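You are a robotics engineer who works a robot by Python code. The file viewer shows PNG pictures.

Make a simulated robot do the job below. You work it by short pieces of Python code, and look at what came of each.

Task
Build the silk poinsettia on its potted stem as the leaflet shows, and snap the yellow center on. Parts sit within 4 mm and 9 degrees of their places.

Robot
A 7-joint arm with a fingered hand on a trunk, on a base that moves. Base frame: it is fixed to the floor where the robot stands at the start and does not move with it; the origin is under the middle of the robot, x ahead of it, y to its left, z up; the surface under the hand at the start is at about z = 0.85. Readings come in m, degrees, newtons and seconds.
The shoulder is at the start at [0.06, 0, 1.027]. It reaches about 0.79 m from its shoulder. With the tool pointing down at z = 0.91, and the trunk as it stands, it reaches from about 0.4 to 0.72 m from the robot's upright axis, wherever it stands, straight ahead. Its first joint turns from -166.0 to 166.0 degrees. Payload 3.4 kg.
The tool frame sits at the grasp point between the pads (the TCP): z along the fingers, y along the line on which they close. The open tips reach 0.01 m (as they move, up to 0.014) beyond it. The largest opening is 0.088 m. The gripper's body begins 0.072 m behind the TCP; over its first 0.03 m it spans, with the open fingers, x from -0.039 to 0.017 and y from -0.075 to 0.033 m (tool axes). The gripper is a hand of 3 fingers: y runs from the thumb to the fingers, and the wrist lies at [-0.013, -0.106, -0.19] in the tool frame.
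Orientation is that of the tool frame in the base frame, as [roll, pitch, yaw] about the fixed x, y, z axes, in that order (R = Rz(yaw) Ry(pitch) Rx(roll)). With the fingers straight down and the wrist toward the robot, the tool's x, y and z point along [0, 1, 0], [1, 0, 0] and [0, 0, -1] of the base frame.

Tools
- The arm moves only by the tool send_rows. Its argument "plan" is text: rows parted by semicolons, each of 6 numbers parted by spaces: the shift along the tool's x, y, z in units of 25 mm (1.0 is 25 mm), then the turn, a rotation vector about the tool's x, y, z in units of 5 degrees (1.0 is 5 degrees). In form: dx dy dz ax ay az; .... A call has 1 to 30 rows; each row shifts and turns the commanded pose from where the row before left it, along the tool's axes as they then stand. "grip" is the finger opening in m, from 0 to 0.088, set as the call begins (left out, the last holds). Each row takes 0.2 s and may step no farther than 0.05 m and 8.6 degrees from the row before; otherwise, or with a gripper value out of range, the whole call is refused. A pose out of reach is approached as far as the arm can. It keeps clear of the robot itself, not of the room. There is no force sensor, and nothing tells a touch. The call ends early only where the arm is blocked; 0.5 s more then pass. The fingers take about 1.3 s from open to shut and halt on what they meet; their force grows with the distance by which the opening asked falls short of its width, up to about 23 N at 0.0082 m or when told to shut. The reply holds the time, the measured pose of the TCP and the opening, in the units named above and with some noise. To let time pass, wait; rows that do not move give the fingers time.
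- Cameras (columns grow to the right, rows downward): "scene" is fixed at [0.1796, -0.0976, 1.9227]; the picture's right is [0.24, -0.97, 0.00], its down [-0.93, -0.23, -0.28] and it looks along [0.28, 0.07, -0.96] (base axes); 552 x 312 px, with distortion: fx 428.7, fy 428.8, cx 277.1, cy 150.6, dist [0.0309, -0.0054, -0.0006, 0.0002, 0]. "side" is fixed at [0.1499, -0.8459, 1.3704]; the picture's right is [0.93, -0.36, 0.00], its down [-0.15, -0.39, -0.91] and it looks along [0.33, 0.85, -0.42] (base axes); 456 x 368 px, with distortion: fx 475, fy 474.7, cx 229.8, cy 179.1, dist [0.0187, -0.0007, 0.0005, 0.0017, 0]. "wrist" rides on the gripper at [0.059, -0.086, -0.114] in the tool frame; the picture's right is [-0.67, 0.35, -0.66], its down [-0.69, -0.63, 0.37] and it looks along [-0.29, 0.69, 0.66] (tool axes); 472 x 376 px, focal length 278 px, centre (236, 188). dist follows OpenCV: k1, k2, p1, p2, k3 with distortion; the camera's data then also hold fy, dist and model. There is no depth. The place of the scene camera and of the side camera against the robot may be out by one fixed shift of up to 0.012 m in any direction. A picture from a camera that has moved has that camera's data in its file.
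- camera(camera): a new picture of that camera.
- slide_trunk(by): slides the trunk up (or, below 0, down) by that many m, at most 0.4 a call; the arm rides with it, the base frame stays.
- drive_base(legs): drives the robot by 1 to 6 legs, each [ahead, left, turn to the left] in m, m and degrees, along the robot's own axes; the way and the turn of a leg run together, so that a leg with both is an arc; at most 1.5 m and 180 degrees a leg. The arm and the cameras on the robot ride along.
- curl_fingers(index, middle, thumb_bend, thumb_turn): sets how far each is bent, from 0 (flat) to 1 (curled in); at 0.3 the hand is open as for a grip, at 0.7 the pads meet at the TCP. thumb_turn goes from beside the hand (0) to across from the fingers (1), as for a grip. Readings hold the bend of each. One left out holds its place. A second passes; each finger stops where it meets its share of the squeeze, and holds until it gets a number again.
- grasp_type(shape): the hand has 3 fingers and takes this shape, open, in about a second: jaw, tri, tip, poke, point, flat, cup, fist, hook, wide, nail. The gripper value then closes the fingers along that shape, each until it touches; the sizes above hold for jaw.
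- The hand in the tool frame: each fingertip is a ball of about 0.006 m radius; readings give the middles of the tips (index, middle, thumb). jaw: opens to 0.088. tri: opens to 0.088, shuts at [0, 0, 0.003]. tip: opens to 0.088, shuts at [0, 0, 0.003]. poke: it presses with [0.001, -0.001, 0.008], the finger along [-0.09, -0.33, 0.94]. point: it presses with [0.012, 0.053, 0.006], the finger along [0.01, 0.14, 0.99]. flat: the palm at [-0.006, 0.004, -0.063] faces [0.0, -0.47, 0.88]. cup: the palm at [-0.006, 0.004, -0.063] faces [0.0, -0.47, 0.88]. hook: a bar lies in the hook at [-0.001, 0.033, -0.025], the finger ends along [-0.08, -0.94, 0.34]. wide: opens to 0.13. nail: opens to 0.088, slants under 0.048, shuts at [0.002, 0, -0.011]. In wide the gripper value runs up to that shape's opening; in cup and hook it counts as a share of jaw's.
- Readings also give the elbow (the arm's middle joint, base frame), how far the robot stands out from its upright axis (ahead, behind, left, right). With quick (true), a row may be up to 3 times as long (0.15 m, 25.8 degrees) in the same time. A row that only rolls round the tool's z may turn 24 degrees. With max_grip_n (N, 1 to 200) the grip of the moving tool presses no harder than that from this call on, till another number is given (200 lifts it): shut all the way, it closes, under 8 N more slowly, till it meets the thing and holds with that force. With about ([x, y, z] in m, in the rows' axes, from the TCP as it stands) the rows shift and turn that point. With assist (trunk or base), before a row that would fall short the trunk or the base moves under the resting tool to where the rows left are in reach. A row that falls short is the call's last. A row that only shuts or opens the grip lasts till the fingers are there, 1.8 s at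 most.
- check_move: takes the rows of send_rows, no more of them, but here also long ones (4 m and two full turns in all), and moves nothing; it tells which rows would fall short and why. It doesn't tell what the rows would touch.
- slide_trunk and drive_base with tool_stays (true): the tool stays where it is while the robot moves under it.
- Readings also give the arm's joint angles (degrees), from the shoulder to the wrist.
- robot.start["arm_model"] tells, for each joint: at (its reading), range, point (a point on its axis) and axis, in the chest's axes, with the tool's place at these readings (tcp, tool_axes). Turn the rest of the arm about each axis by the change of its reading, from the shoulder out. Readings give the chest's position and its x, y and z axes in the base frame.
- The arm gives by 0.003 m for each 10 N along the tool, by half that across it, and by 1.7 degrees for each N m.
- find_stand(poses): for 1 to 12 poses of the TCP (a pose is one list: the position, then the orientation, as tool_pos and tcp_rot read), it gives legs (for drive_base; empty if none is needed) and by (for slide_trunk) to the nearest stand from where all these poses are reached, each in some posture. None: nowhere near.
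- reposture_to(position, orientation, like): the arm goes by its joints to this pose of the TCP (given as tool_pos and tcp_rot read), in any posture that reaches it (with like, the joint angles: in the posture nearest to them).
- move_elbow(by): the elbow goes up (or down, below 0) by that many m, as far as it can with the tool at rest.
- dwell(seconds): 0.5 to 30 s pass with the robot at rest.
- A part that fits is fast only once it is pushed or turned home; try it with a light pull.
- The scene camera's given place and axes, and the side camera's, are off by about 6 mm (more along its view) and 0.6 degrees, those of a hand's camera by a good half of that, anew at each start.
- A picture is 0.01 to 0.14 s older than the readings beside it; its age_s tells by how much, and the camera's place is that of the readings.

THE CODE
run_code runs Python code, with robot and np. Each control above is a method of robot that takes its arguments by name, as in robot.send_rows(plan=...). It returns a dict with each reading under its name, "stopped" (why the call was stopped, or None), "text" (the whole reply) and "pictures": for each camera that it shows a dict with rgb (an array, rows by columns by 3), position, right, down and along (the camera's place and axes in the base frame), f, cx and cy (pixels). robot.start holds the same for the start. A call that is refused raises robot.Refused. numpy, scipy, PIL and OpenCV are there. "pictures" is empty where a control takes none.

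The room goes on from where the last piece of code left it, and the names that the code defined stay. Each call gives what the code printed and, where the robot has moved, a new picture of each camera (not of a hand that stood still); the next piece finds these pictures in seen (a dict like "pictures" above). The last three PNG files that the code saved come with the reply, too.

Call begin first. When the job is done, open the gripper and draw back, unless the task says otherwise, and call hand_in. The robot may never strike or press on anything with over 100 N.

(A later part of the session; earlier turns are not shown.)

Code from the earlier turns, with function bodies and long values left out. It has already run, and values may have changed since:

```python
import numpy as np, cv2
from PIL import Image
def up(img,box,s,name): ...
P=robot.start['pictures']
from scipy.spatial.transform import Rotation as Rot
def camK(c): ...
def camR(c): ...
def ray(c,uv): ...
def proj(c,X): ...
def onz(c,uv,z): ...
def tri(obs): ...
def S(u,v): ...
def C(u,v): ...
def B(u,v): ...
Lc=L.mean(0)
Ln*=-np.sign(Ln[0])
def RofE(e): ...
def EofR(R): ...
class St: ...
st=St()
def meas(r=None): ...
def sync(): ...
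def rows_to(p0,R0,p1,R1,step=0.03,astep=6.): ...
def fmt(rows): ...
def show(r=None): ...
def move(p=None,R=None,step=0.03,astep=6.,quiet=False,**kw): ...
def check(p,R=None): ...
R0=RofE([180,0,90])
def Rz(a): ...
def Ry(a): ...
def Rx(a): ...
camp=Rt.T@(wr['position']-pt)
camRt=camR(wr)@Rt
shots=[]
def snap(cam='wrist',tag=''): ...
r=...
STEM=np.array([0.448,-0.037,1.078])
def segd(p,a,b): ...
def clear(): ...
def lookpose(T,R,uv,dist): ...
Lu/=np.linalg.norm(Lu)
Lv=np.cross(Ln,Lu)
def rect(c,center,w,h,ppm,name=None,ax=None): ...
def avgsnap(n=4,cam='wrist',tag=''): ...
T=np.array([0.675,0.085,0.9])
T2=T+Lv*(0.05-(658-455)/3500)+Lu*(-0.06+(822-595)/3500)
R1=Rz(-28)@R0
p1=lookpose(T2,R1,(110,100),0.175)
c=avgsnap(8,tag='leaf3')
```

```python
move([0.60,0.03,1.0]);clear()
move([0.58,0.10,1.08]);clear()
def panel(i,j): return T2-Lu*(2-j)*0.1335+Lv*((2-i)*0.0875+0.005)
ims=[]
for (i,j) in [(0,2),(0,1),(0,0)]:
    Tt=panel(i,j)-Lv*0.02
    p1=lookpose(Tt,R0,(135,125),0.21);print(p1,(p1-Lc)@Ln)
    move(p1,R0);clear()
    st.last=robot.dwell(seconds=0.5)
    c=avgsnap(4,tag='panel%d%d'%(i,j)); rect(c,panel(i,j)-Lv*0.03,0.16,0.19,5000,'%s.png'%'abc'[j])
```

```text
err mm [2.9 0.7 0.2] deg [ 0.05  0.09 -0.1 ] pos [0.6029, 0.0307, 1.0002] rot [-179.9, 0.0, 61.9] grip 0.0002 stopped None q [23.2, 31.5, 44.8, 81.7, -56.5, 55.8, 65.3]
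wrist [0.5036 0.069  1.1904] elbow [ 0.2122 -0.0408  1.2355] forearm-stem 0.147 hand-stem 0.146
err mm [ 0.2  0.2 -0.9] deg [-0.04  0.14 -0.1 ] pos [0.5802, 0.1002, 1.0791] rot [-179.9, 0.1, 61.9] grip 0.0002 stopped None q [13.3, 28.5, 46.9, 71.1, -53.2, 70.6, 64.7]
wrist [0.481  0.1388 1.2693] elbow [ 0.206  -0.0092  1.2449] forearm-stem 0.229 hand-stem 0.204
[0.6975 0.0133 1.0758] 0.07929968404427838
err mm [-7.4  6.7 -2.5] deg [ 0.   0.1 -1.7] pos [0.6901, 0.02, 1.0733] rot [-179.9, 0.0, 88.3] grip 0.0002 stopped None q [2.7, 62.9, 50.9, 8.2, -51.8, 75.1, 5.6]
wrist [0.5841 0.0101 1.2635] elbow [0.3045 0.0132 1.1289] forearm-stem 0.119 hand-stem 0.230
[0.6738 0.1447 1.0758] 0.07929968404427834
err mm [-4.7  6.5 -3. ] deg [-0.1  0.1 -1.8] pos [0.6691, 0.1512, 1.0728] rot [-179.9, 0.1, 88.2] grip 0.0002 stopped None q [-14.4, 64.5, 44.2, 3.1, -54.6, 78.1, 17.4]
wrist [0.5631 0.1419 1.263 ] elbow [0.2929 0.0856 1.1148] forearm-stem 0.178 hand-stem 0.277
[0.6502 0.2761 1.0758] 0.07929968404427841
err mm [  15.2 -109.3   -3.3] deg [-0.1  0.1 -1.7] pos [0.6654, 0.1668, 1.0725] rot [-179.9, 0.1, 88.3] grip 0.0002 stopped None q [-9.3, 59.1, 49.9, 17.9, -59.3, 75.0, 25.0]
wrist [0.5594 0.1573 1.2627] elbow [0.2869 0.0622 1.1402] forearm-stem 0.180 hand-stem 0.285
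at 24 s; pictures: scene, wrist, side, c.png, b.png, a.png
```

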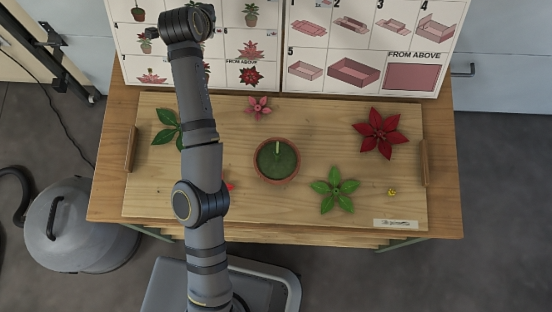

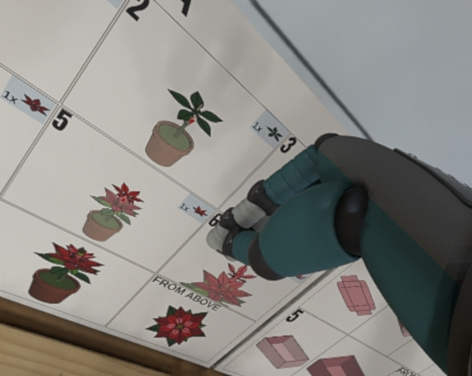

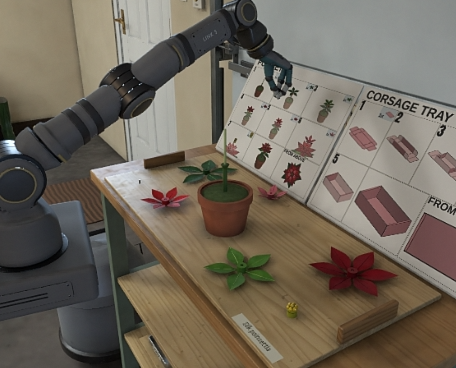

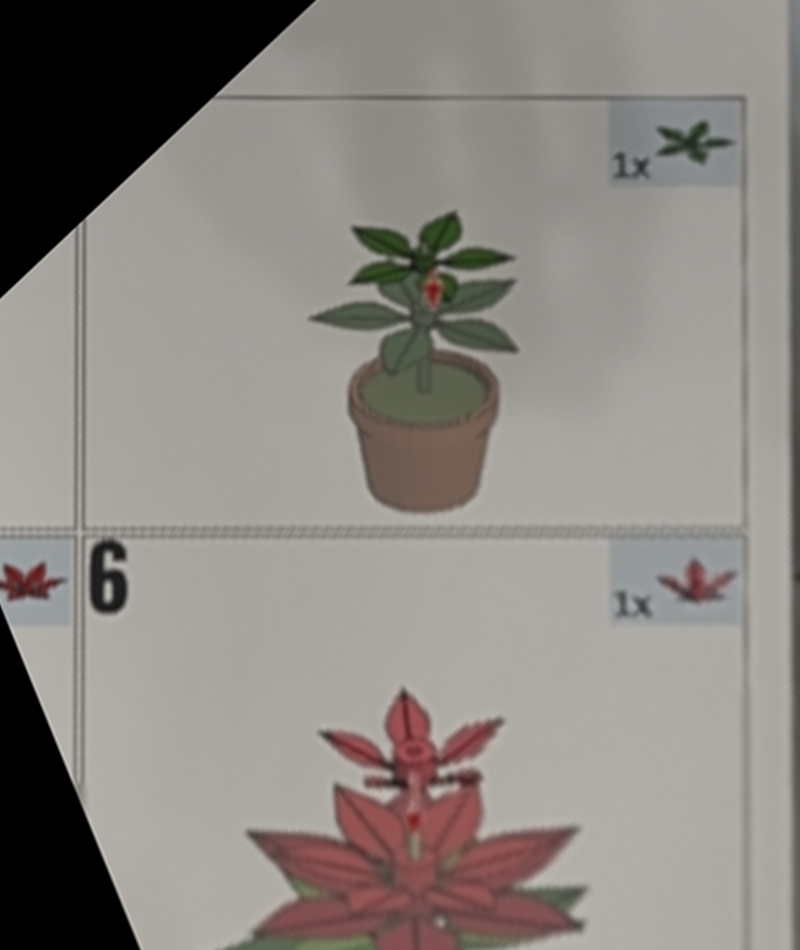

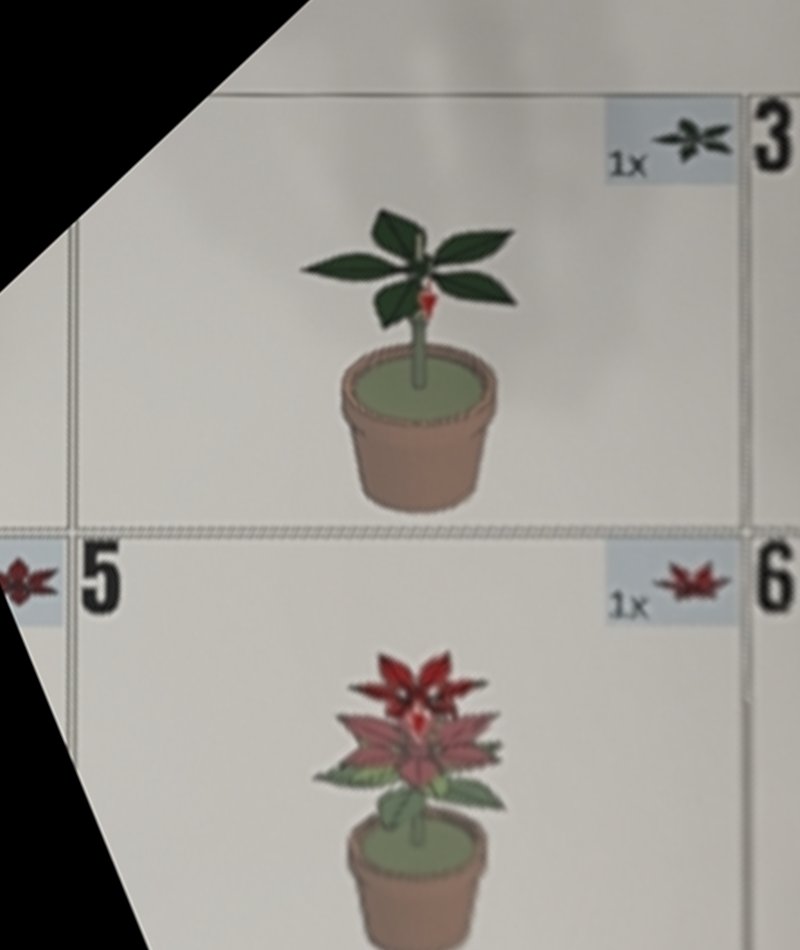

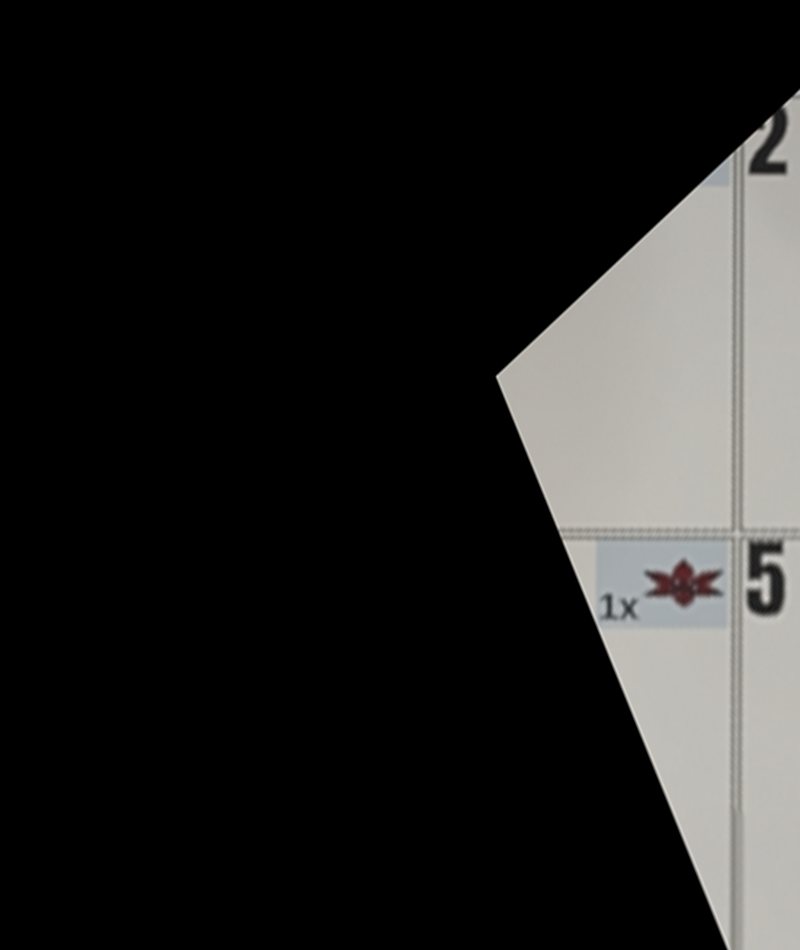

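```python
sync()
def move(p=None,R=None,step=0.03,astep=6.,quiet=False,chk=True,**kw):
    p=st.p.copy() if p is None else np.array(p,float); R=st.R.copy() if R is None else R
    rows=rows_to(st.p,st.R,p,R,step,astep)
    for i in range(0,len(rows),30):
        if chk:
            t=robot.check_move(plan=fmt(rows[i:i+30]))['text']
            if not t.startswith('every row is in reach'): raise RuntimeError(t)
        r=robot.send_rows(plan=fmt(rows[i:i+30]),**kw); st.last=r
        if r['stopped'] or not r['text'].startswith('time_s'):
            print('NOTE',r['stopped'],r['text'][:300])
        if r['stopped']:
            sync(); raise RuntimeError('stopped')
    st.p=p;st.R=R
    pm,Rm=meas()
    if not quiet:
        print('err mm',np.round((pm-p)*1000,1),'deg',np.round(np.degrees(Rot.from_matrix(Rm@R.T).as_rotvec()),2),end=' ');show()
    if np.linalg.norm(pm-p)>0.012: 
        raise RuntimeError('far off '+r['text'])
    return r
r=move([0.58,0.17,1.10],R0); print(r['text'])
st.last=robot.dwell(seconds=0.5); show()
```

```text
err mm [-0.8  1.   0.5] deg [ 0.2 -0.  -0.2] pos [0.5792, 0.171, 1.1005] rot [-180.0, -0.2, 89.8] grip 0.0002 stopped None q [14.6, 31.4, 56.5, 66.8, -48.7, 64.4, 40.4]
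time_s: 25.6
tool_pos: [0.5792, 0.171, 1.1005]
tcp_rot: [-180.0, -0.2, 89.8]
grip_width: 0.0002
shape: jaw
bend: [0.72, 0.72, 0.75, 1.0]
fingertips: [[0.0052, -0.0007, 0.002], [-0.0081, -0.0005, 0.0025], [-0.0023, 0.0007, 0.0006]]
joint angles: [14.6, 31.4, 56.5, 66.8, -48.7, 64.4, 40.4]
elbow: [0.2131, -0.0108, 1.2381]
joints allow a turn about the tool's z of: [50.0, -70.0]
trunk travel left (down, up): [-0.5, 0.09]
robot x, y, heading: [0.0012, 0.0049, 0.1]
stands out: [0.615, 0.245, 0.248, 0.237]
chest position: [-0.0006, 0.0008, 1.0266]
chest axes: [[1.0, 0.0, 0.0001], [0.0, 1.0, -0.0007], [-0.0001, 0.0007, 1.0]]
pos [0.5791, 0.1712, 1.1004] rot [-180.0, -0.2, 89.8] grip 0.0002 stopped None q [14.5, 31.5, 56.5, 66.7, -48.7, 64.6, 40.3]
at 26 s; pictures: scene, wrist, side
```

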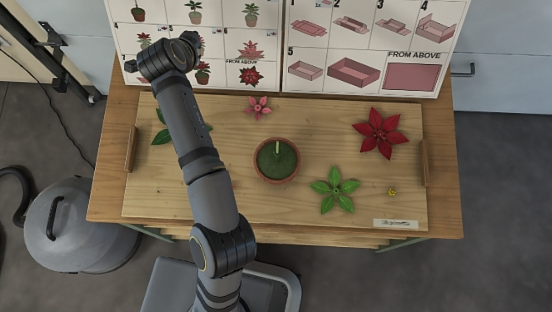

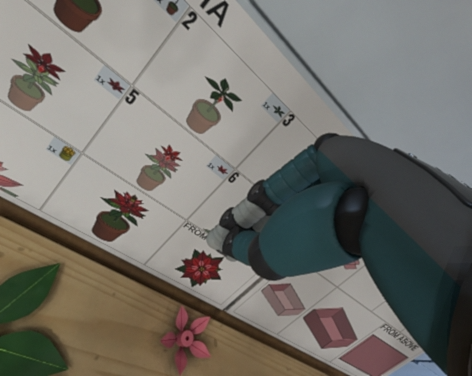

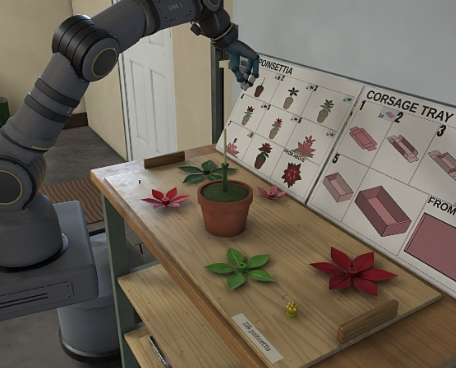

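```python
Tt=panel(2,0)+Lv*0.035+Lu*0.02
p1=lookpose(Tt,R0,(125,125),0.22);print(p1,(p1-Lc)@Ln)
move(p1,R0);clear()
st.last=robot.dwell(seconds=0.5)
c=avgsnap(4,tag='panel20'); rect(c,panel(2,0)+Lv*0.04+Lu*0.06,0.28,0.19,5000,'a.png')
p1=lookpose([0.493,0.238,0.866],R0,(105,215),0.24);print(p1)
move(p1,R0);clear()
st.last=robot.dwell(seconds=0.5)
c=avgsnap(4,tag='dg1'); up(c['rgb'],(0,60,280,376),4,'b.png')
```

```text
[0.5928 0.2403 0.9819] 0.0873284356035295
err mm [-0.5 -0.1 -2.8] deg [ 0.1  0.1 -0.2] pos [0.5923, 0.2402, 0.9791] rot [-179.9, -0.1, 89.8] grip 0.0002 stopped None q [0.9, 42.5, 47.6, 71.3, -61.6, 54.9, 57.6]
wrist [0.4866 0.2272 1.1693] elbow [0.2541 0.0234 1.2051] forearm-stem 0.207 hand-stem 0.281
[0.4761 0.1876 0.9696]
err mm [-0.8  2.6 -1.1] deg [ 0.2 -0.1 -0.2] pos [0.4753, 0.1902, 0.9685] rot [179.9, -0.2, 89.8] grip 0.0002 stopped None q [21.6, 13.0, 56.0, 111.4, -50.6, 38.1, 65.6]
wrist [0.3689 0.1769 1.1583] elbow [ 0.1418 -0.0033  1.2765] forearm-stem 0.239 hand-stem 0.222
at 30 s; pictures: scene, wrist, side, a.png, b.png
```

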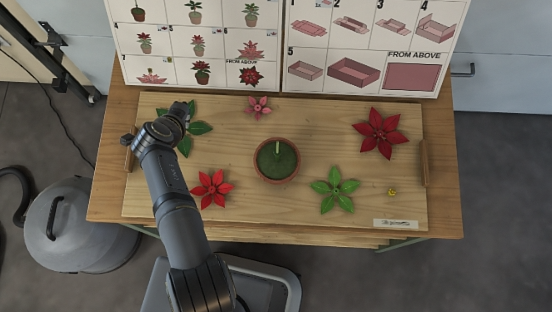

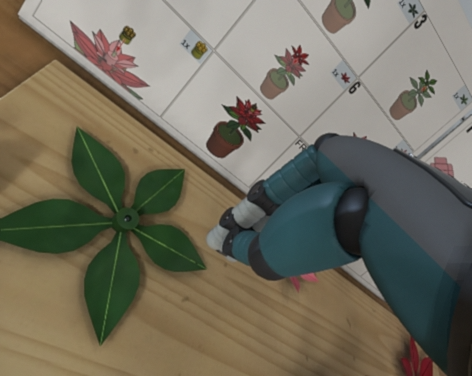

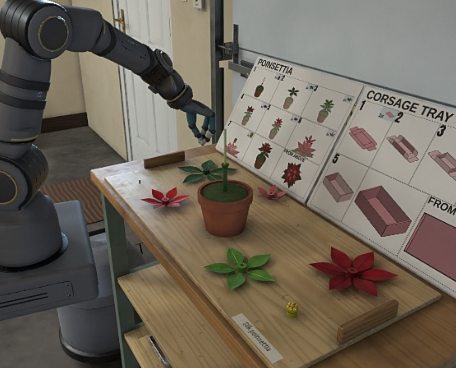

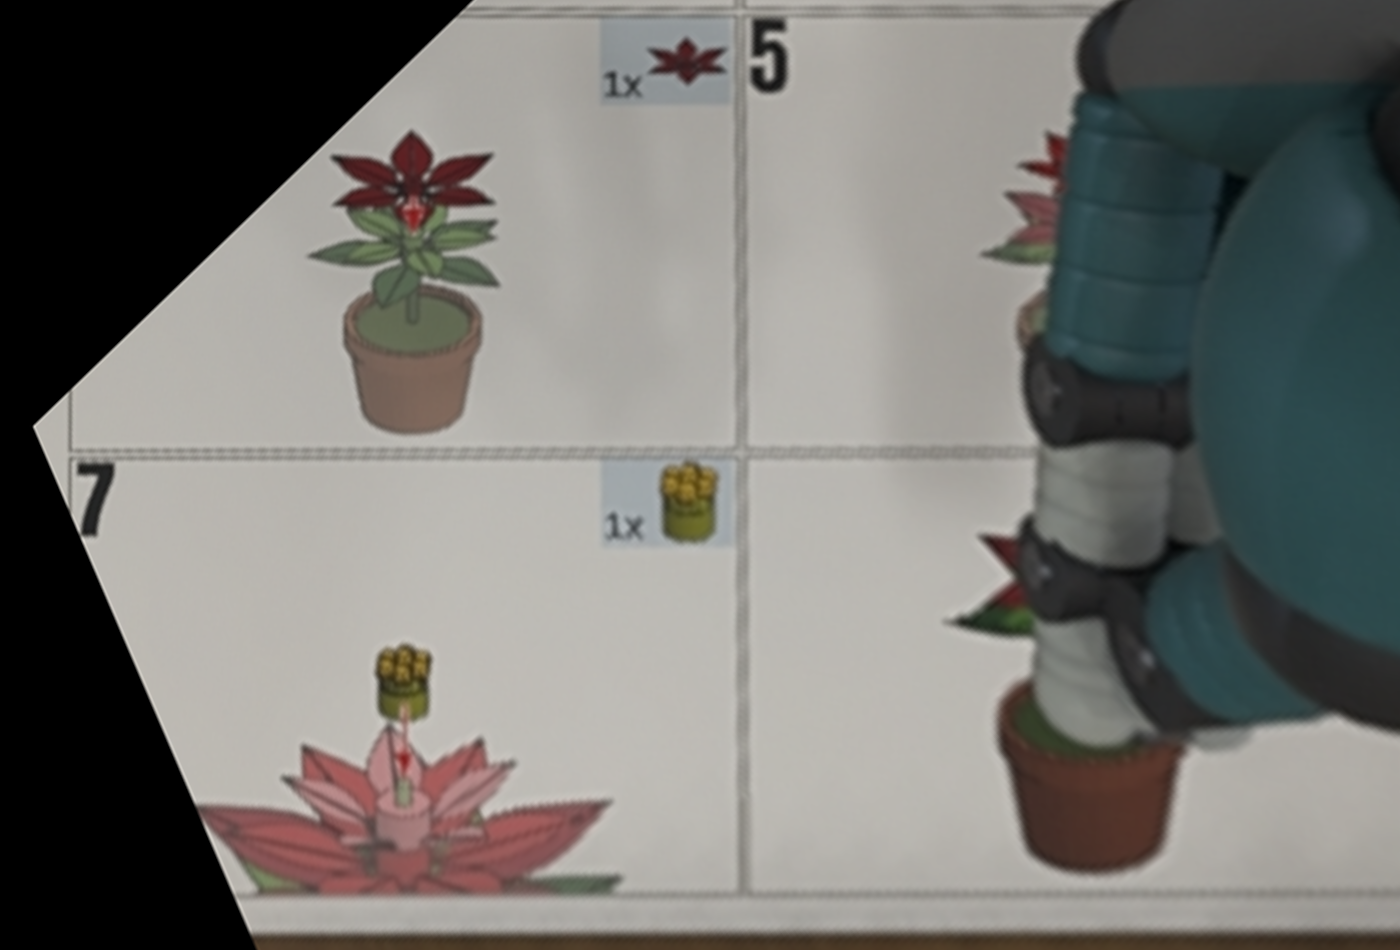

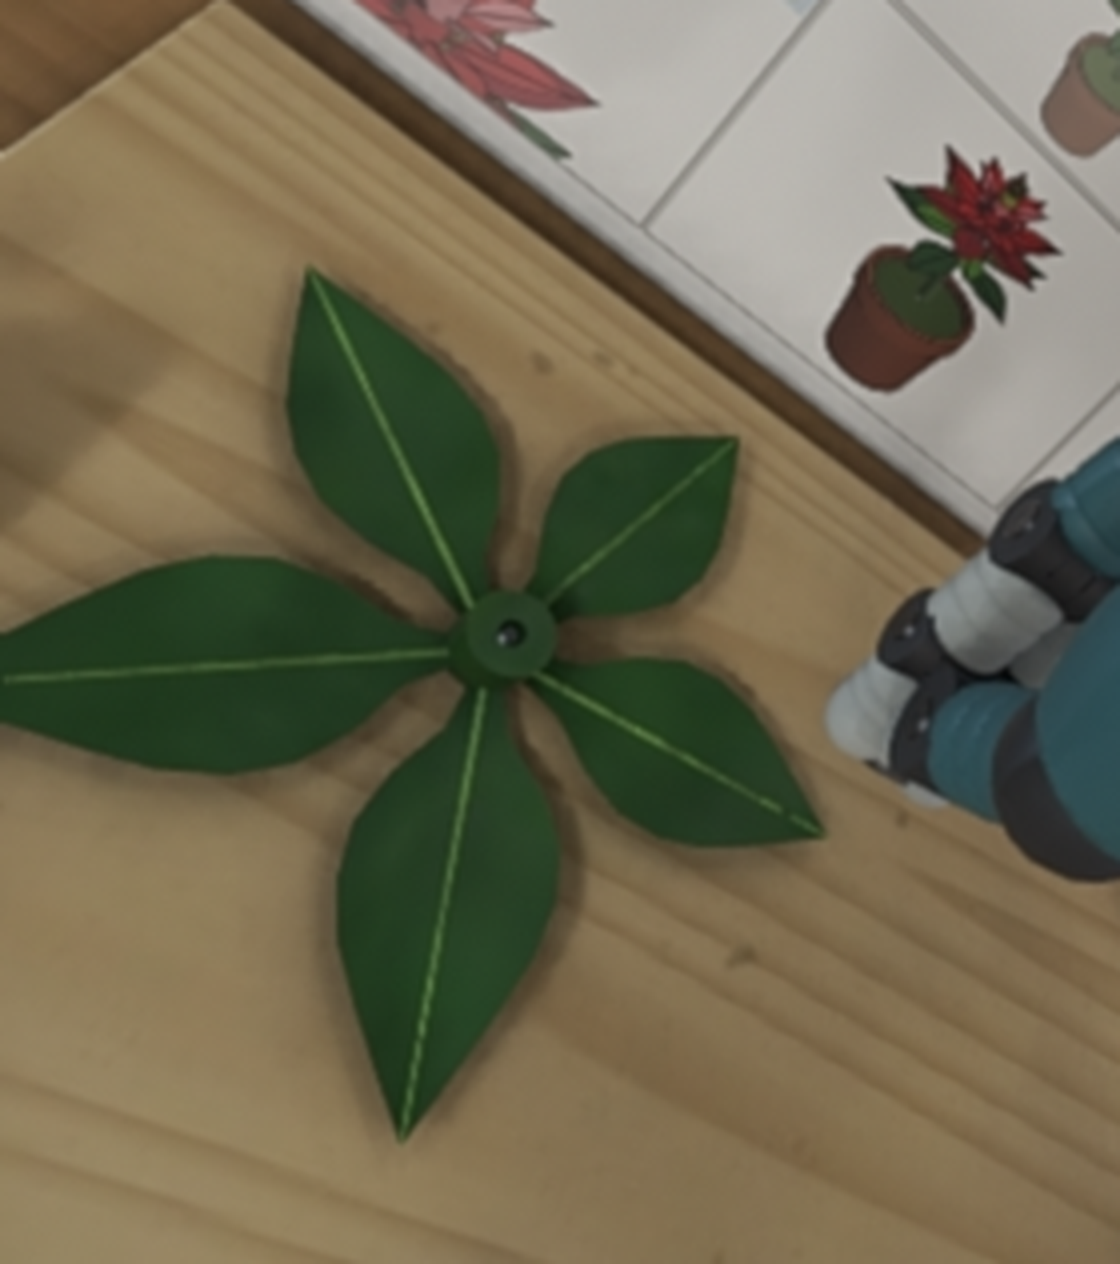

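```python
def view(T,R,uv,dist,tag,n=3,via=None):
    p=lookpose(T,R,uv,dist)
    move(p,R,quiet=True); st.last=robot.dwell(seconds=0.7)
    c=avgsnap(n,tag=tag); pm,Rm=meas()
    print(tag,pm,st.last['tcp_rot'],'cam in tool',Rm.T@(c['position']-pm),'q',st.last['joint angles']); clear()
    return c
DG=np.array([0.493,0.238,0.866])
vs=[]
for i,(R,uv,d) in enumerate([(Rz(-35)@R0,(120,190),0.25),(Rz(-65)@R0,(120,180),0.25),(Rz(-30)@Ry(20)@R0,(120,150),0.25),(Rz(-20)@Rx(-20)@R0,(130,200),0.25),(Rz(25)@R0,(120,200),0.27),(Rz(10)@Ry(-15)@Rx(15)@R0,(110,230),0.28)]):
    p=lookpose(DG,R,uv,d); print(p,(p-Lc)@Ln)
    try: vs.append(view(DG,R,uv,d,'dg%d'%(i+2)))
    except RuntimeError as e: print(e)
def sheet(cs,name,cols=3):
    ims=[c['rgb'] if isinstance(c,dict) else c for c in cs]
    while len(ims)%cols: ims.append(np.zeros_like(ims[0]))
    Image.fromarray(np.vstack([np.hstack(ims[i:i+cols]) for i in range(0,len(ims),cols)])).save(name)
sheet(vs,'a.png')
```

```text
[0.4274 0.2158 0.9684] 0.22582892342784067
dg2 [0.4278 0.217  0.9672] [179.9, 0.1, 55.0] cam in tool [ 0.0613 -0.0845 -0.1142] q [-0.8, 19.2, 50.1, 104.7, -56.2, 70.3, 107.9]
wrist [0.3334 0.2676 1.157 ] elbow [0.1676 0.0309 1.2682] forearm-stem 0.303 hand-stem 0.258
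[0.4178 0.2539 0.9653] 0.22668602309184147
dg3 [0.4194 0.2551 0.964 ] [179.9, 0.2, 24.7] cam in tool [ 0.059  -0.0854 -0.1142] q [-17.9, 36.5, 44.2, 82.0, -53.7, 96.9, 132.6]
wrist [0.3638 0.3465 1.1539] elbow [0.2168 0.0771 1.2212] forearm-stem 0.292 hand-stem 0.297
[0.4306 0.1835 0.9701] 0.22889619298103042
dg4 [0.4306 0.1841 0.9684] [-160.2, 0.0, 59.6] cam in tool [ 0.0614 -0.0833 -0.1162] q [20.5, 19.9, 58.8, 101.5, -36.3, 65.1, 80.9]
wrist [0.3935 0.1908 1.1831] elbow [ 0.1668 -0.009   1.2644] forearm-stem 0.244 hand-stem 0.213
[0.453  0.2455 0.9774] 0.2038757330149804
dg5 [0.4533 0.2479 0.9771] [-179.9, 20.0, 69.5] cam in tool [ 0.0589 -0.0841 -0.1127] q [-13.9, 36.4, 47.1, 82.2, -65.8, 88.7, 83.4]
wrist [0.3728 0.3344 1.1603] elbow [0.2219 0.0656 1.2229] forearm-stem 0.283 hand-stem 0.310
[0.4728 0.174  0.9887] 0.20353102592076988
dg6 [0.4727 0.1766 0.9872] [179.9, 0.0, 114.9] cam in tool [ 0.0573 -0.0849 -0.1139] q [54.3, 17.3, 82.7, 112.9, -32.0, 30.2, 20.4]
wrist [0.3817 0.12   1.177 ] elbow [ 0.1344 -0.0464  1.2715] forearm-stem 0.197 hand-stem 0.189
[0.4473 0.1566 0.9825] 0.22487383683147305
dg7 [0.4456 0.1585 0.9809] [164.3, -14.3, 103.7] cam in tool [ 0.0581 -0.0831 -0.1147] q [124.7, 11.5, 142.8, 136.5, -35.1, -1.1, 44.0]
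wrist [0.3085 0.0729 1.1271] elbow [ 0.063  -0.0305  1.2889] forearm-stem 0.184 hand-stem 0.163
at 46 s; pictures: scene, wrist, side, a.png
```

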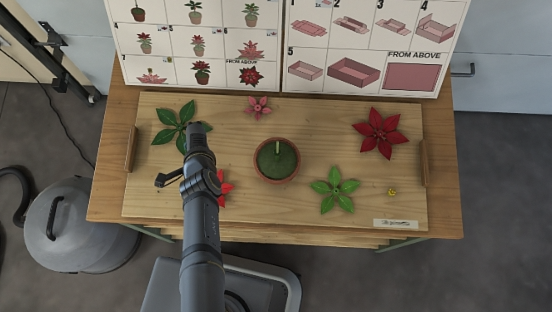

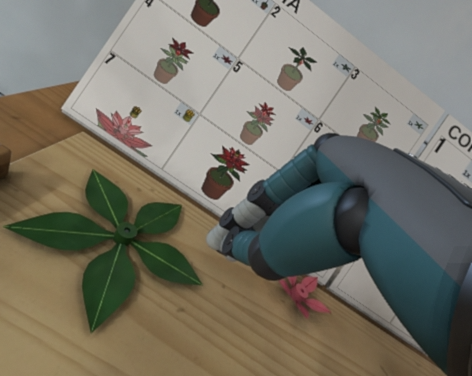

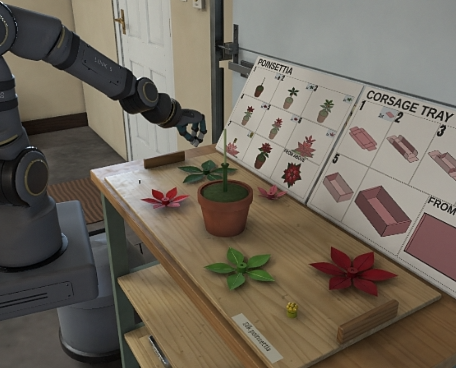

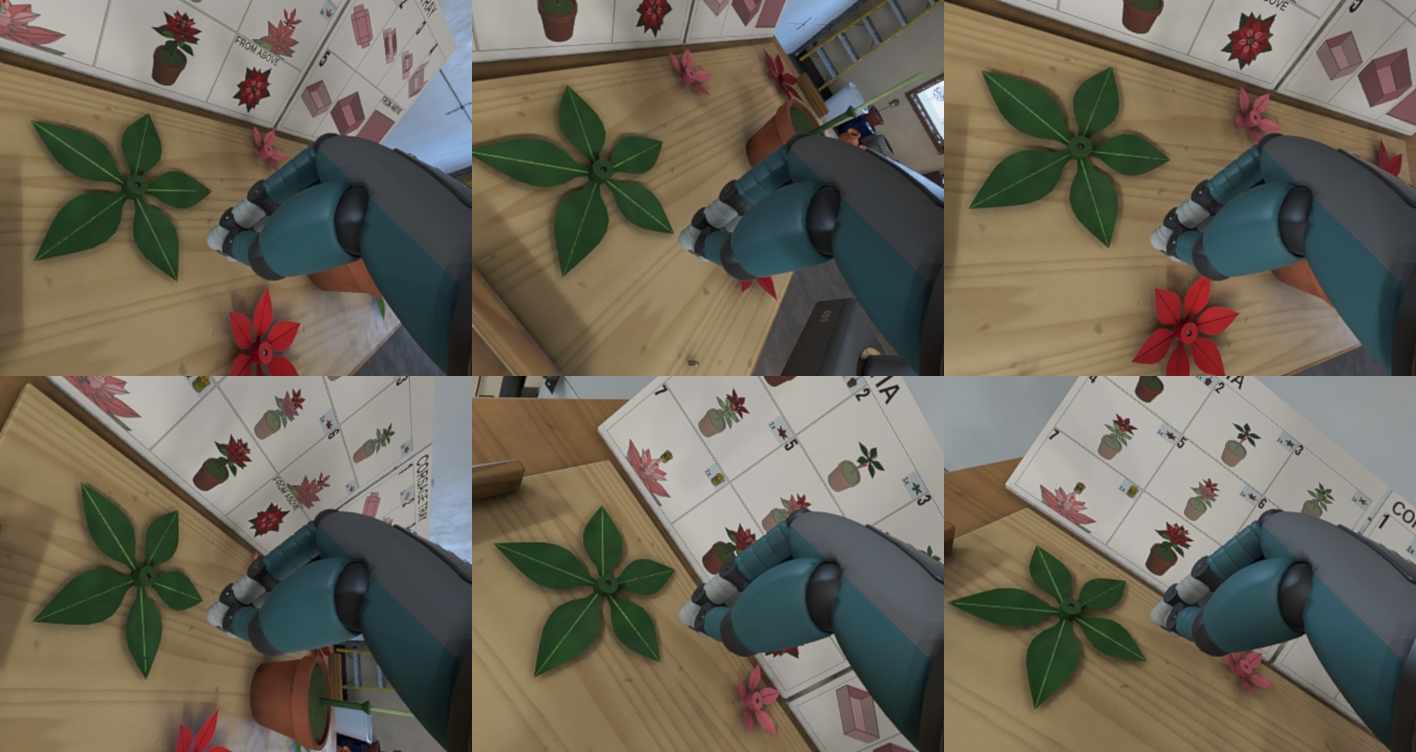

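```python
from scipy.optimize import least_squares
w0=dict(P['wrist']); w0['tp'],w0['tR']=meas(robot.start); w0['tag']='start'; w0['cam']='wrist'; w0['tips']=np.array(robot.start['fingertips'])
print([ (i,c['tag']) for i,c in enumerate(shots)])
def handmask(c):
    m=np.full((376,472),255,'u1')
    cv2.fillPoly(m,[np.array([(200,225),(232,170),(318,126),(380,138),(472,175),(472,376),(425,376),(355,272),(262,292),(200,258)])],0)
    if c['tips'][2][1]<-0.01: cv2.fillPoly(m,[np.array([(155,330),(200,280),(290,200),(350,270),(180,365)])],0)
    m[:2]=0;m[-2:]=0;m[:,:2]=0;m[:,-2:]=0
    return m
def rectm(c,center,w,h,ppm,ax=None):
    im=rect(c,center,w,h,ppm,ax=ax); d=dict(c); d['rgb']=handmask(c) if c.get('cam')=='wrist' else np.full(c['rgb'].shape[:2],255,'u1')
    m=rect(d,center,w,h,ppm,ax=ax)>250
    u,v=ax if ax is not None else (Lu,Lv)
    H,W=m.shape; gx,gy=np.meshgrid((np.arange(W)-W/2+.5)/ppm,-(np.arange(H)-H/2+.5)/ppm)
    X=np.array(center)+gx[...,None]*u+gy[...,None]*v; D=X-c['position']; dist=np.linalg.norm(D,axis=2)
    z=D@c['along']; n=np.cross(u,v)
    res=dist/c['f']*(z/dist)/np.abs(D@n/dist)   # worst-case m per px
    return cv2.cvtColor(im,cv2.COLOR_RGB2GRAY).astype('f4'),m&(z>0.02),res
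def match_plane(cs,center,w,h,ppm,ax,half=16,srch=14,maxres=0.0028,nf=60,thr=0.88,q=0.05,extra=None):
    u,v=ax; Rs=[rectm(c,center,w,h,ppm,ax) for c in cs]; H,W=Rs[0][0].shape
    def toX(x,y): return np.array(center)+(x-W/2+.5)/ppm*u-(y-H/2+.5)/ppm*v
    ok=[cv2.erode((m&(r<maxres)&(extra if extra is not None else True)).astype('u1'),np.ones((2*half+5,2*half+5),'u1'),borderValue=0) for g,m,r in Rs]
    G=[cv2.GaussianBlur(g,(0,0),1.2)-cv2.GaussianBlur(g,(0,0),12) for g,m,r in Rs]
    tracks=[];used=np.ones((H,W),'u1'); b=half+srch+2; used[:b]=0;used[-b:]=0;used[:,:b]=0;used[:,-b:]=0
    order=np.argsort([np.percentile(r[o>0],30) if o.sum()>100 else 1 for (g,m,r),o in zip(Rs,ok)])
    for i in order:
        pts=cv2.goodFeaturesToTrack(G[i],nf,q,half*1.3,mask=ok[i]&used,blockSize=half)
        if pts is None: continue
        for x,y in pts[:,0].astype(int):
            t=G[i][y-half:y+half+1,x-half:x+half+1]; tr=[(i,proj(cs[i],toX(x,y)))]
            for j in range(len(cs)):
                if j==i or not ok[j][y,x]: continue
                s=cv2.matchTemplate(G[j][y-half-srch:y+half+srch+1,x-half-srch:x+half+srch+1],t,cv2.TM_CCOEFF_NORMED)
                yy,xx=np.unravel_index(s.argmax(),s.shape)
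                if s.max()<thr or not(0<yy<2*srch and 0<xx<2*srch) or not ok[j][y+yy-srch,x+xx-srch]: continue
                g=np.array([s[yy,xx+1]-s[yy,xx-1],s[yy+1,xx]-s[yy-1,xx]])/2
                hxy=(s[yy+1,xx+1]-s[yy+1,xx-1]-s[yy-1,xx+1]+s[yy-1,xx-1])/4
                Hh=np.array([[s[yy,xx+1]+s[yy,xx-1]-2*s[yy,xx],hxy],[hxy,s[yy+1,xx]+s[yy-1,xx]-2*s[yy,xx]]])
                if np.linalg.eigvalsh(Hh).max()>-0.004: continue
                dd=-np.linalg.solve(Hh,g)
                tr.append((j,proj(cs[j],toX(x+xx-srch+dd[0],y+yy-srch+dd[1]))))
            if len(tr)>=3: tracks.append((toX(x,y),tr)); cv2.circle(used,(int(x),int(y)),half,0,-1)
    return tracks
cs=[w0]+[c for c in shots[3:] if c['cam']=='wrist']
print([c['tag'] for c in cs])
tracks=match_plane(cs,Lc+Lv*0.06+Lu*0.2,0.86,0.34,1200,(Lu,Lv),half=14)
print(len(tracks),sum(len(t[1]) for t in tracks),np.bincount([j for t in tracks for j,_ in t[1]]))
```

```text
[(0, 'leaf1'), (1, 'leaf1'), (2, 'leaf1'), (3, 'leaf1'), (4, 'leaf2'), (5, 'leaf3'), (6, 'panel02'), (7, 'panel01'), (8, 'panel00'), (9, 'panel20'), (10, 'dg1'), (11, 'dg2'), (12, 'dg3'), (13, 'dg4'), (14, 'dg5'), (15, 'dg6'), (16, 'dg7')]
['start', 'leaf1', 'leaf2', 'leaf3', 'panel02', 'panel01', 'panel00', 'panel20', 'dg1', 'dg2', 'dg3', 'dg4', 'dg5', 'dg6', 'dg7']
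125 700 [46 58 47 33 45 71 72 41 47 51 12 32 54 40 51]
at 46 s; pictures: none, as the robot has not moved
```

```python
def basepose(c,mode):
    if mode=='pic': return np.array(c['position']),camR(c)
    return c['tp']+c['tR']@camp0, camRt0@c['tR'].T
camp0=np.array([0.059,-0.086,-0.114])
camRt0=Rot.from_matrix([camR(c)@c['tR'] for c in cs]).mean().as_matrix()
def corr(p,R,x):  # x: 3 shift (cam frame, mm), 3 rot (deg)
    return p+R.T@(x[:3]/1000), Rot.from_rotvec(np.radians(x[3:6])).as_matrix()@R
def ba(cs,tracks,mode,free=None,fitf=False,ver=True):
    oi=np.array([k for k,t in enumerate(tracks) for _ in t[1]]);oj=np.array([j for t in tracks for j,_ in t[1]]);ouv=np.array([uv for t in tracks for _,uv in t[1]])
    bp=[basepose(c,mode) for c in cs];n=len(cs)
    def cams(x):
        o=[corr(p,R,x[:6]) for p,R in bp]
        if free: o=[corr(p,R,x[8+6*j:14+6*j]) for j,(p,R) in enumerate(o)]
        return np.array([a for a,b in o]),np.array([b for a,b in o])
    def solve(x):
        Pp,Rr=cams(x); f=278.1+x[6]
        d=np.c_[(ouv-[236,188])/f,np.ones(len(ouv))]; d=np.einsum('nij,ni->nj',Rr[oj],d); d/=np.linalg.norm(d,axis=1)[:,None]
        X0=np.array([t[0] for t in tracks]); wt=1/np.sum((X0[oi]-Pp[oj])**2,1)
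        M=(np.eye(3)-d[:,:,None]*d[:,None,:])*wt[:,None,None]
        A=np.zeros((len(tracks),3,3));b=np.zeros((len(tracks),3));np.add.at(A,oi,M);np.add.at(b,oi,np.einsum('nij,nj->ni',M,Pp[oj]))
        X=np.linalg.solve(A,b[...,None])[...,0]
        Xc=np.einsum('nij,nj->ni',Rr[oj],X[oi]-Pp[oj])
        return X,Xc[:,:2]/Xc[:,2:]*f+[236,188]-ouv
    def res(x):
        r=[solve(x)[1].ravel()/0.2,x[:3]/4,x[3:6]/0.5,[x[6]/(3 if fitf else 1e-3),x[7]]]
        if free: r.append((x[8:].reshape(-1,6)/np.array([free[0]]*3+[free[1]]*3)).ravel())
        return np.concatenate(r)
    s=least_squares(res,np.zeros(8+(6*n if free else 0)),loss='soft_l1',f_scale=2)
    X,e=solve(s.x)
    if ver: print(mode,free,'x',s.x[:7],'med px',np.median(np.linalg.norm(e,axis=1)),'rms',np.sqrt((e**2).mean()))
    return s.x,X,e,cams(s.x)
for mode in ['pic','tool']:
    ba(cs,tracks,mode); ba(cs,tracks,mode,fitf=True)
    x,X,e,_=ba(cs,tracks,mode,free=(1.5,0.2)); print(np.round(x[8:].reshape(-1,6),2))
```

```text
pic None x [ 2.6834  1.4408  1.9954 -0.2074 -0.1544 -0.0913  0.    ] med px 0.5245792452522269 rms 0.5294985175209846
pic None x [ 2.6522  1.4885  1.4279 -0.2345 -0.1426 -0.0903  0.5811] med px 0.5213603564486254 rms 0.527827052903819
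pic (1.5, 0.2) x [-0.5816  0.5122  1.3047 -0.167  -0.3429 -0.07    0.    ] med px 0.06350383625926204 rms 0.07104674702910986
[[ 0.14  0.11  0.09 -0.14  0.03 -0.01]
 [-0.06 -0.45  1.04  0.02 -0.03  0.04]
 [ 0.13 -1.04 -0.16  0.   -0.1  -0.03]
 [-0.56  0.14  0.53  0.26 -0.19 -0.04]
 [ 0.12  0.15 -1.37 -0.08 -0.02 -0.  ]
 [-0.54 -0.11  0.32  0.   -0.    0.08]
 [ 0.29  0.14  0.56 -0.06  0.02  0.15]
 [ 0.7  -0.01  0.26 -0.1   0.1  -0.03]
 [ 0.05  0.48 -1.58  0.03 -0.02 -0.02]
 [ 0.05  0.05  0.45  0.05  0.    0.03]
 [ 0.02 -0.47  0.15 -0.05  0.03 -0.02]
 [-0.51  1.29  0.08  0.11  0.09 -0.01]
 [ 0.46 -0.31 -0.44  0.03 -0.05 -0.16]
 [ 0.19 -0.45 -0.18 -0.1   0.07  0.03]
 [-0.54  0.6   0.19  0.03  0.   -0.02]]
tool None x [-2.3437  0.7407  1.2095 -0.2559 -0.3905 -0.0475  0.    ] med px 0.4477755209310025 rms 0.44888805994374376
tool None x [-2.326   0.7864  0.9442 -0.2689 -0.3848 -0.0475  0.2695] med px 0.4472995513788458 rms 0.44853154954526825
tool (1.5, 0.2) x [-1.2179  0.4872  0.8159 -0.1322 -0.3396 -0.1093 -0.    ] med px 0.0636411303656775 rms 0.0713630940253503
[[ 0.32  0.59  0.01 -0.08  0.01  0.02]
 [ 0.35 -0.15  0.07 -0.    0.03  0.07]
 [-0.61  0.27 -1.3   0.06 -0.12 -0.07]
 [-0.26  0.21  0.64  0.18 -0.14  0.03]
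 [-0.12  1.12  0.14 -0.04 -0.06 -0.09]
 [-0.36  0.31 -0.32  0.05 -0.06 -0.03]
 [ 0.13 -0.28 -0.14  0.02  0.01 -0.1 ]
 [-0.31 -1.12 -1.16 -0.03  0.07  0.1 ]
 [-0.31 -0.9   0.17  0.   -0.01  0.04]
 [-0.4  -0.49  0.07  0.04 -0.   -0.08]
 [ 0.68  0.14  0.31 -0.06 -0.07 -0.03]
 [-0.02 -0.51 -0.1  -0.02  0.11  0.07]
 [-0.03  0.51  0.81 -0.09  0.01 -0.  ]
 [ 0.33  0.36  0.13  0.01  0.08  0.03]
 [ 0.43 -0.04  0.66 -0.04  0.06  0.02]]
at 46 s; pictures: none, as the robot has not moved
```

```python
move([0.47,0.18,1.0],R0);clear()
move([0.46,0.15,1.14],R0);clear()
vs=[]
for i,(R,uv,d) in enumerate([(R0,(150,215),0.19),(Rz(35)@R0,(150,215),0.19),(Rz(-35)@R0,(150,215),0.19),(Rz(-65)@R0,(160,215),0.19)]):
    p=lookpose(STEM,R,uv,d); print(p)
    assert p[2]>1.11
    try: vs.append(view(STEM,R,uv,d,'stem%d'%(i)))
    except RuntimeError as e: print(e)
sheet(vs,'a.png',2)
```

```text
err mm [ 0.5  1.2 -0.6] deg [0.1 0.2 0. ] pos [0.4705, 0.1812, 0.9994] rot [-179.8, -0.1, 90.0] grip 0.0002 stopped None q [102.9, -5.3, 129.6, 110.6, -21.9, 34.8, 42.8]
wrist [0.3652 0.1679 1.1897] elbow [0.095  0.0375 1.2863] forearm-stem 0.248 hand-stem 0.216
err mm [-1.   0.4 -0.4] deg [0.1 0.1 0. ] pos [0.459, 0.1504, 1.1396] rot [-179.9, -0.1, 90.0] grip 0.0002 stopped None q [90.2, 9.0, 121.9, 93.2, -28.9, 60.8, 37.2]
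wrist [0.3533 0.1371 1.3298] elbow [ 0.089  -0.021   1.2879] forearm-stem 0.318 hand-stem 0.229
[ 0.4377 -0.0692  1.1267]
stem0 [ 0.436  -0.0666  1.1245] [-179.9, -0.1, 89.9] cam in tool [ 0.0589 -0.0839 -0.1122] q [108.7, 40.6, 124.8, 105.4, -44.7, 64.0, 20.1]
wrist [ 0.3303 -0.0797  1.3147] elbow [ 0.0376 -0.1567  1.2375] forearm-stem 0.268 hand-stem 0.121
[ 0.458  -0.0693  1.1267]
stem1 [ 0.4569 -0.0663  1.1248] [180.0, 0.1, 124.8] cam in tool [ 0.0575 -0.086  -0.1129] q [88.2, 53.7, 114.8, 90.9, -40.3, 73.7, -16.8]
wrist [ 0.3771 -0.1372  1.3148] elbow [ 0.0958 -0.2009  1.1917] forearm-stem 0.267 hand-stem 0.121
[ 0.4211 -0.0574  1.1267]
stem2 [ 0.4198 -0.0565  1.1247] [-180.0, 0.0, 55.0] cam in tool [ 0.0603 -0.0852 -0.1153] q [122.5, 26.4, 137.9, 107.9, -47.9, 70.7, 57.7]
wrist [ 0.3255 -0.0063  1.3147] elbow [ 0.0272 -0.0917  1.2727] forearm-stem 0.268 hand-stem 0.122
[ 0.4173 -0.0364  1.124 ]
stem3 [ 0.4177 -0.0349  1.1243] [-180.0, 0.0, 24.8] cam in tool [ 0.0599 -0.0844 -0.1141] q [106.6, 15.6, 127.8, 100.3, -49.1, 88.0, 88.4]
wrist [0.3614 0.0559 1.3143] elbow [ 0.0719 -0.0558  1.2856] forearm-stem 0.268 hand-stem 0.120
at 61 s; pictures: scene, wrist, side, a.png
```

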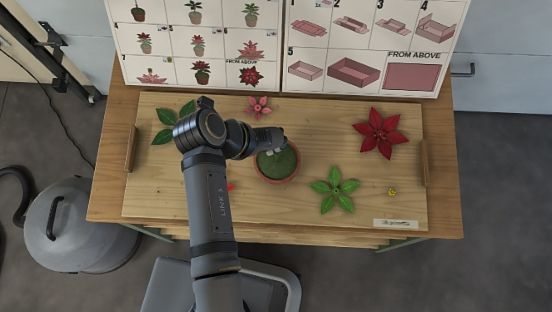

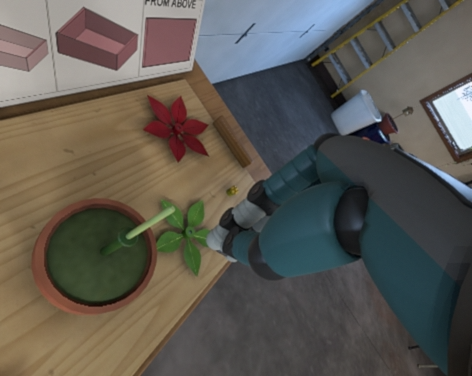

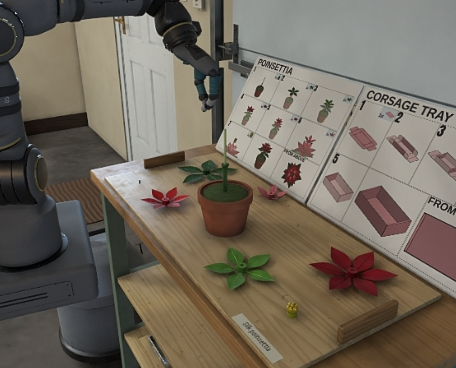

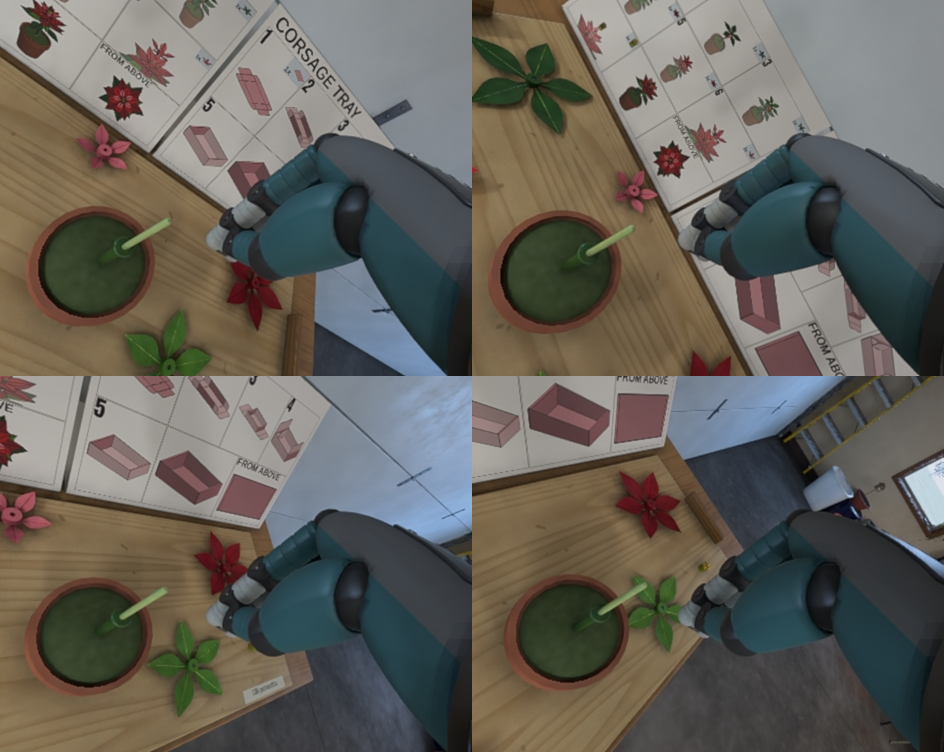

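```python
def crop(c,uv,h,s):
    u,v=uv; M=np.array([[1/s,0,u-h+0.5/s],[0,1/s,v-h+0.5/s]])
    return cv2.warpAffine(c['rgb'],M,(int(2*h*s),int(2*h*s)),flags=cv2.INTER_CUBIC|cv2.WARP_INVERSE_MAP)
sheet([crop(c,(140,235),40,7) for c in vs],'a.png',2)
stemv=list(vs)
move([0.42,-0.04,1.14],Rz(-20)@R0)
move([0.43,-0.07,1.14],R0)
for R,uv,d in [(R0,(150,120),0.125),(Rz(-25)@R0,(150,120),0.125)]:
    print(lookpose(STEM,R,uv,d)-STEM)
```

```text
err mm [0.2 1.1 0.7] deg [-0.13 -0.06 -0.1 ] pos [0.4202, -0.0389, 1.1407] rot [179.9, 0.1, 69.9] grip 0.0002 stopped None q [102.2, 41.0, 132.1, 106.9, -58.8, 78.0, 51.5]
err mm [-2.1  2.  -2.1] deg [-0.  -0.2 -0.2] pos [0.4279, -0.068, 1.1379] rot [179.8, 0.0, 89.8] grip 0.0002 stopped None q [98.0, 52.4, 127.8, 104.1, -58.4, 75.7, 27.6]
[-0.0015 -0.0688 -0.0237]
[-0.0304 -0.0618 -0.0237]
at 64 s; pictures: scene, wrist, side, a.png
```

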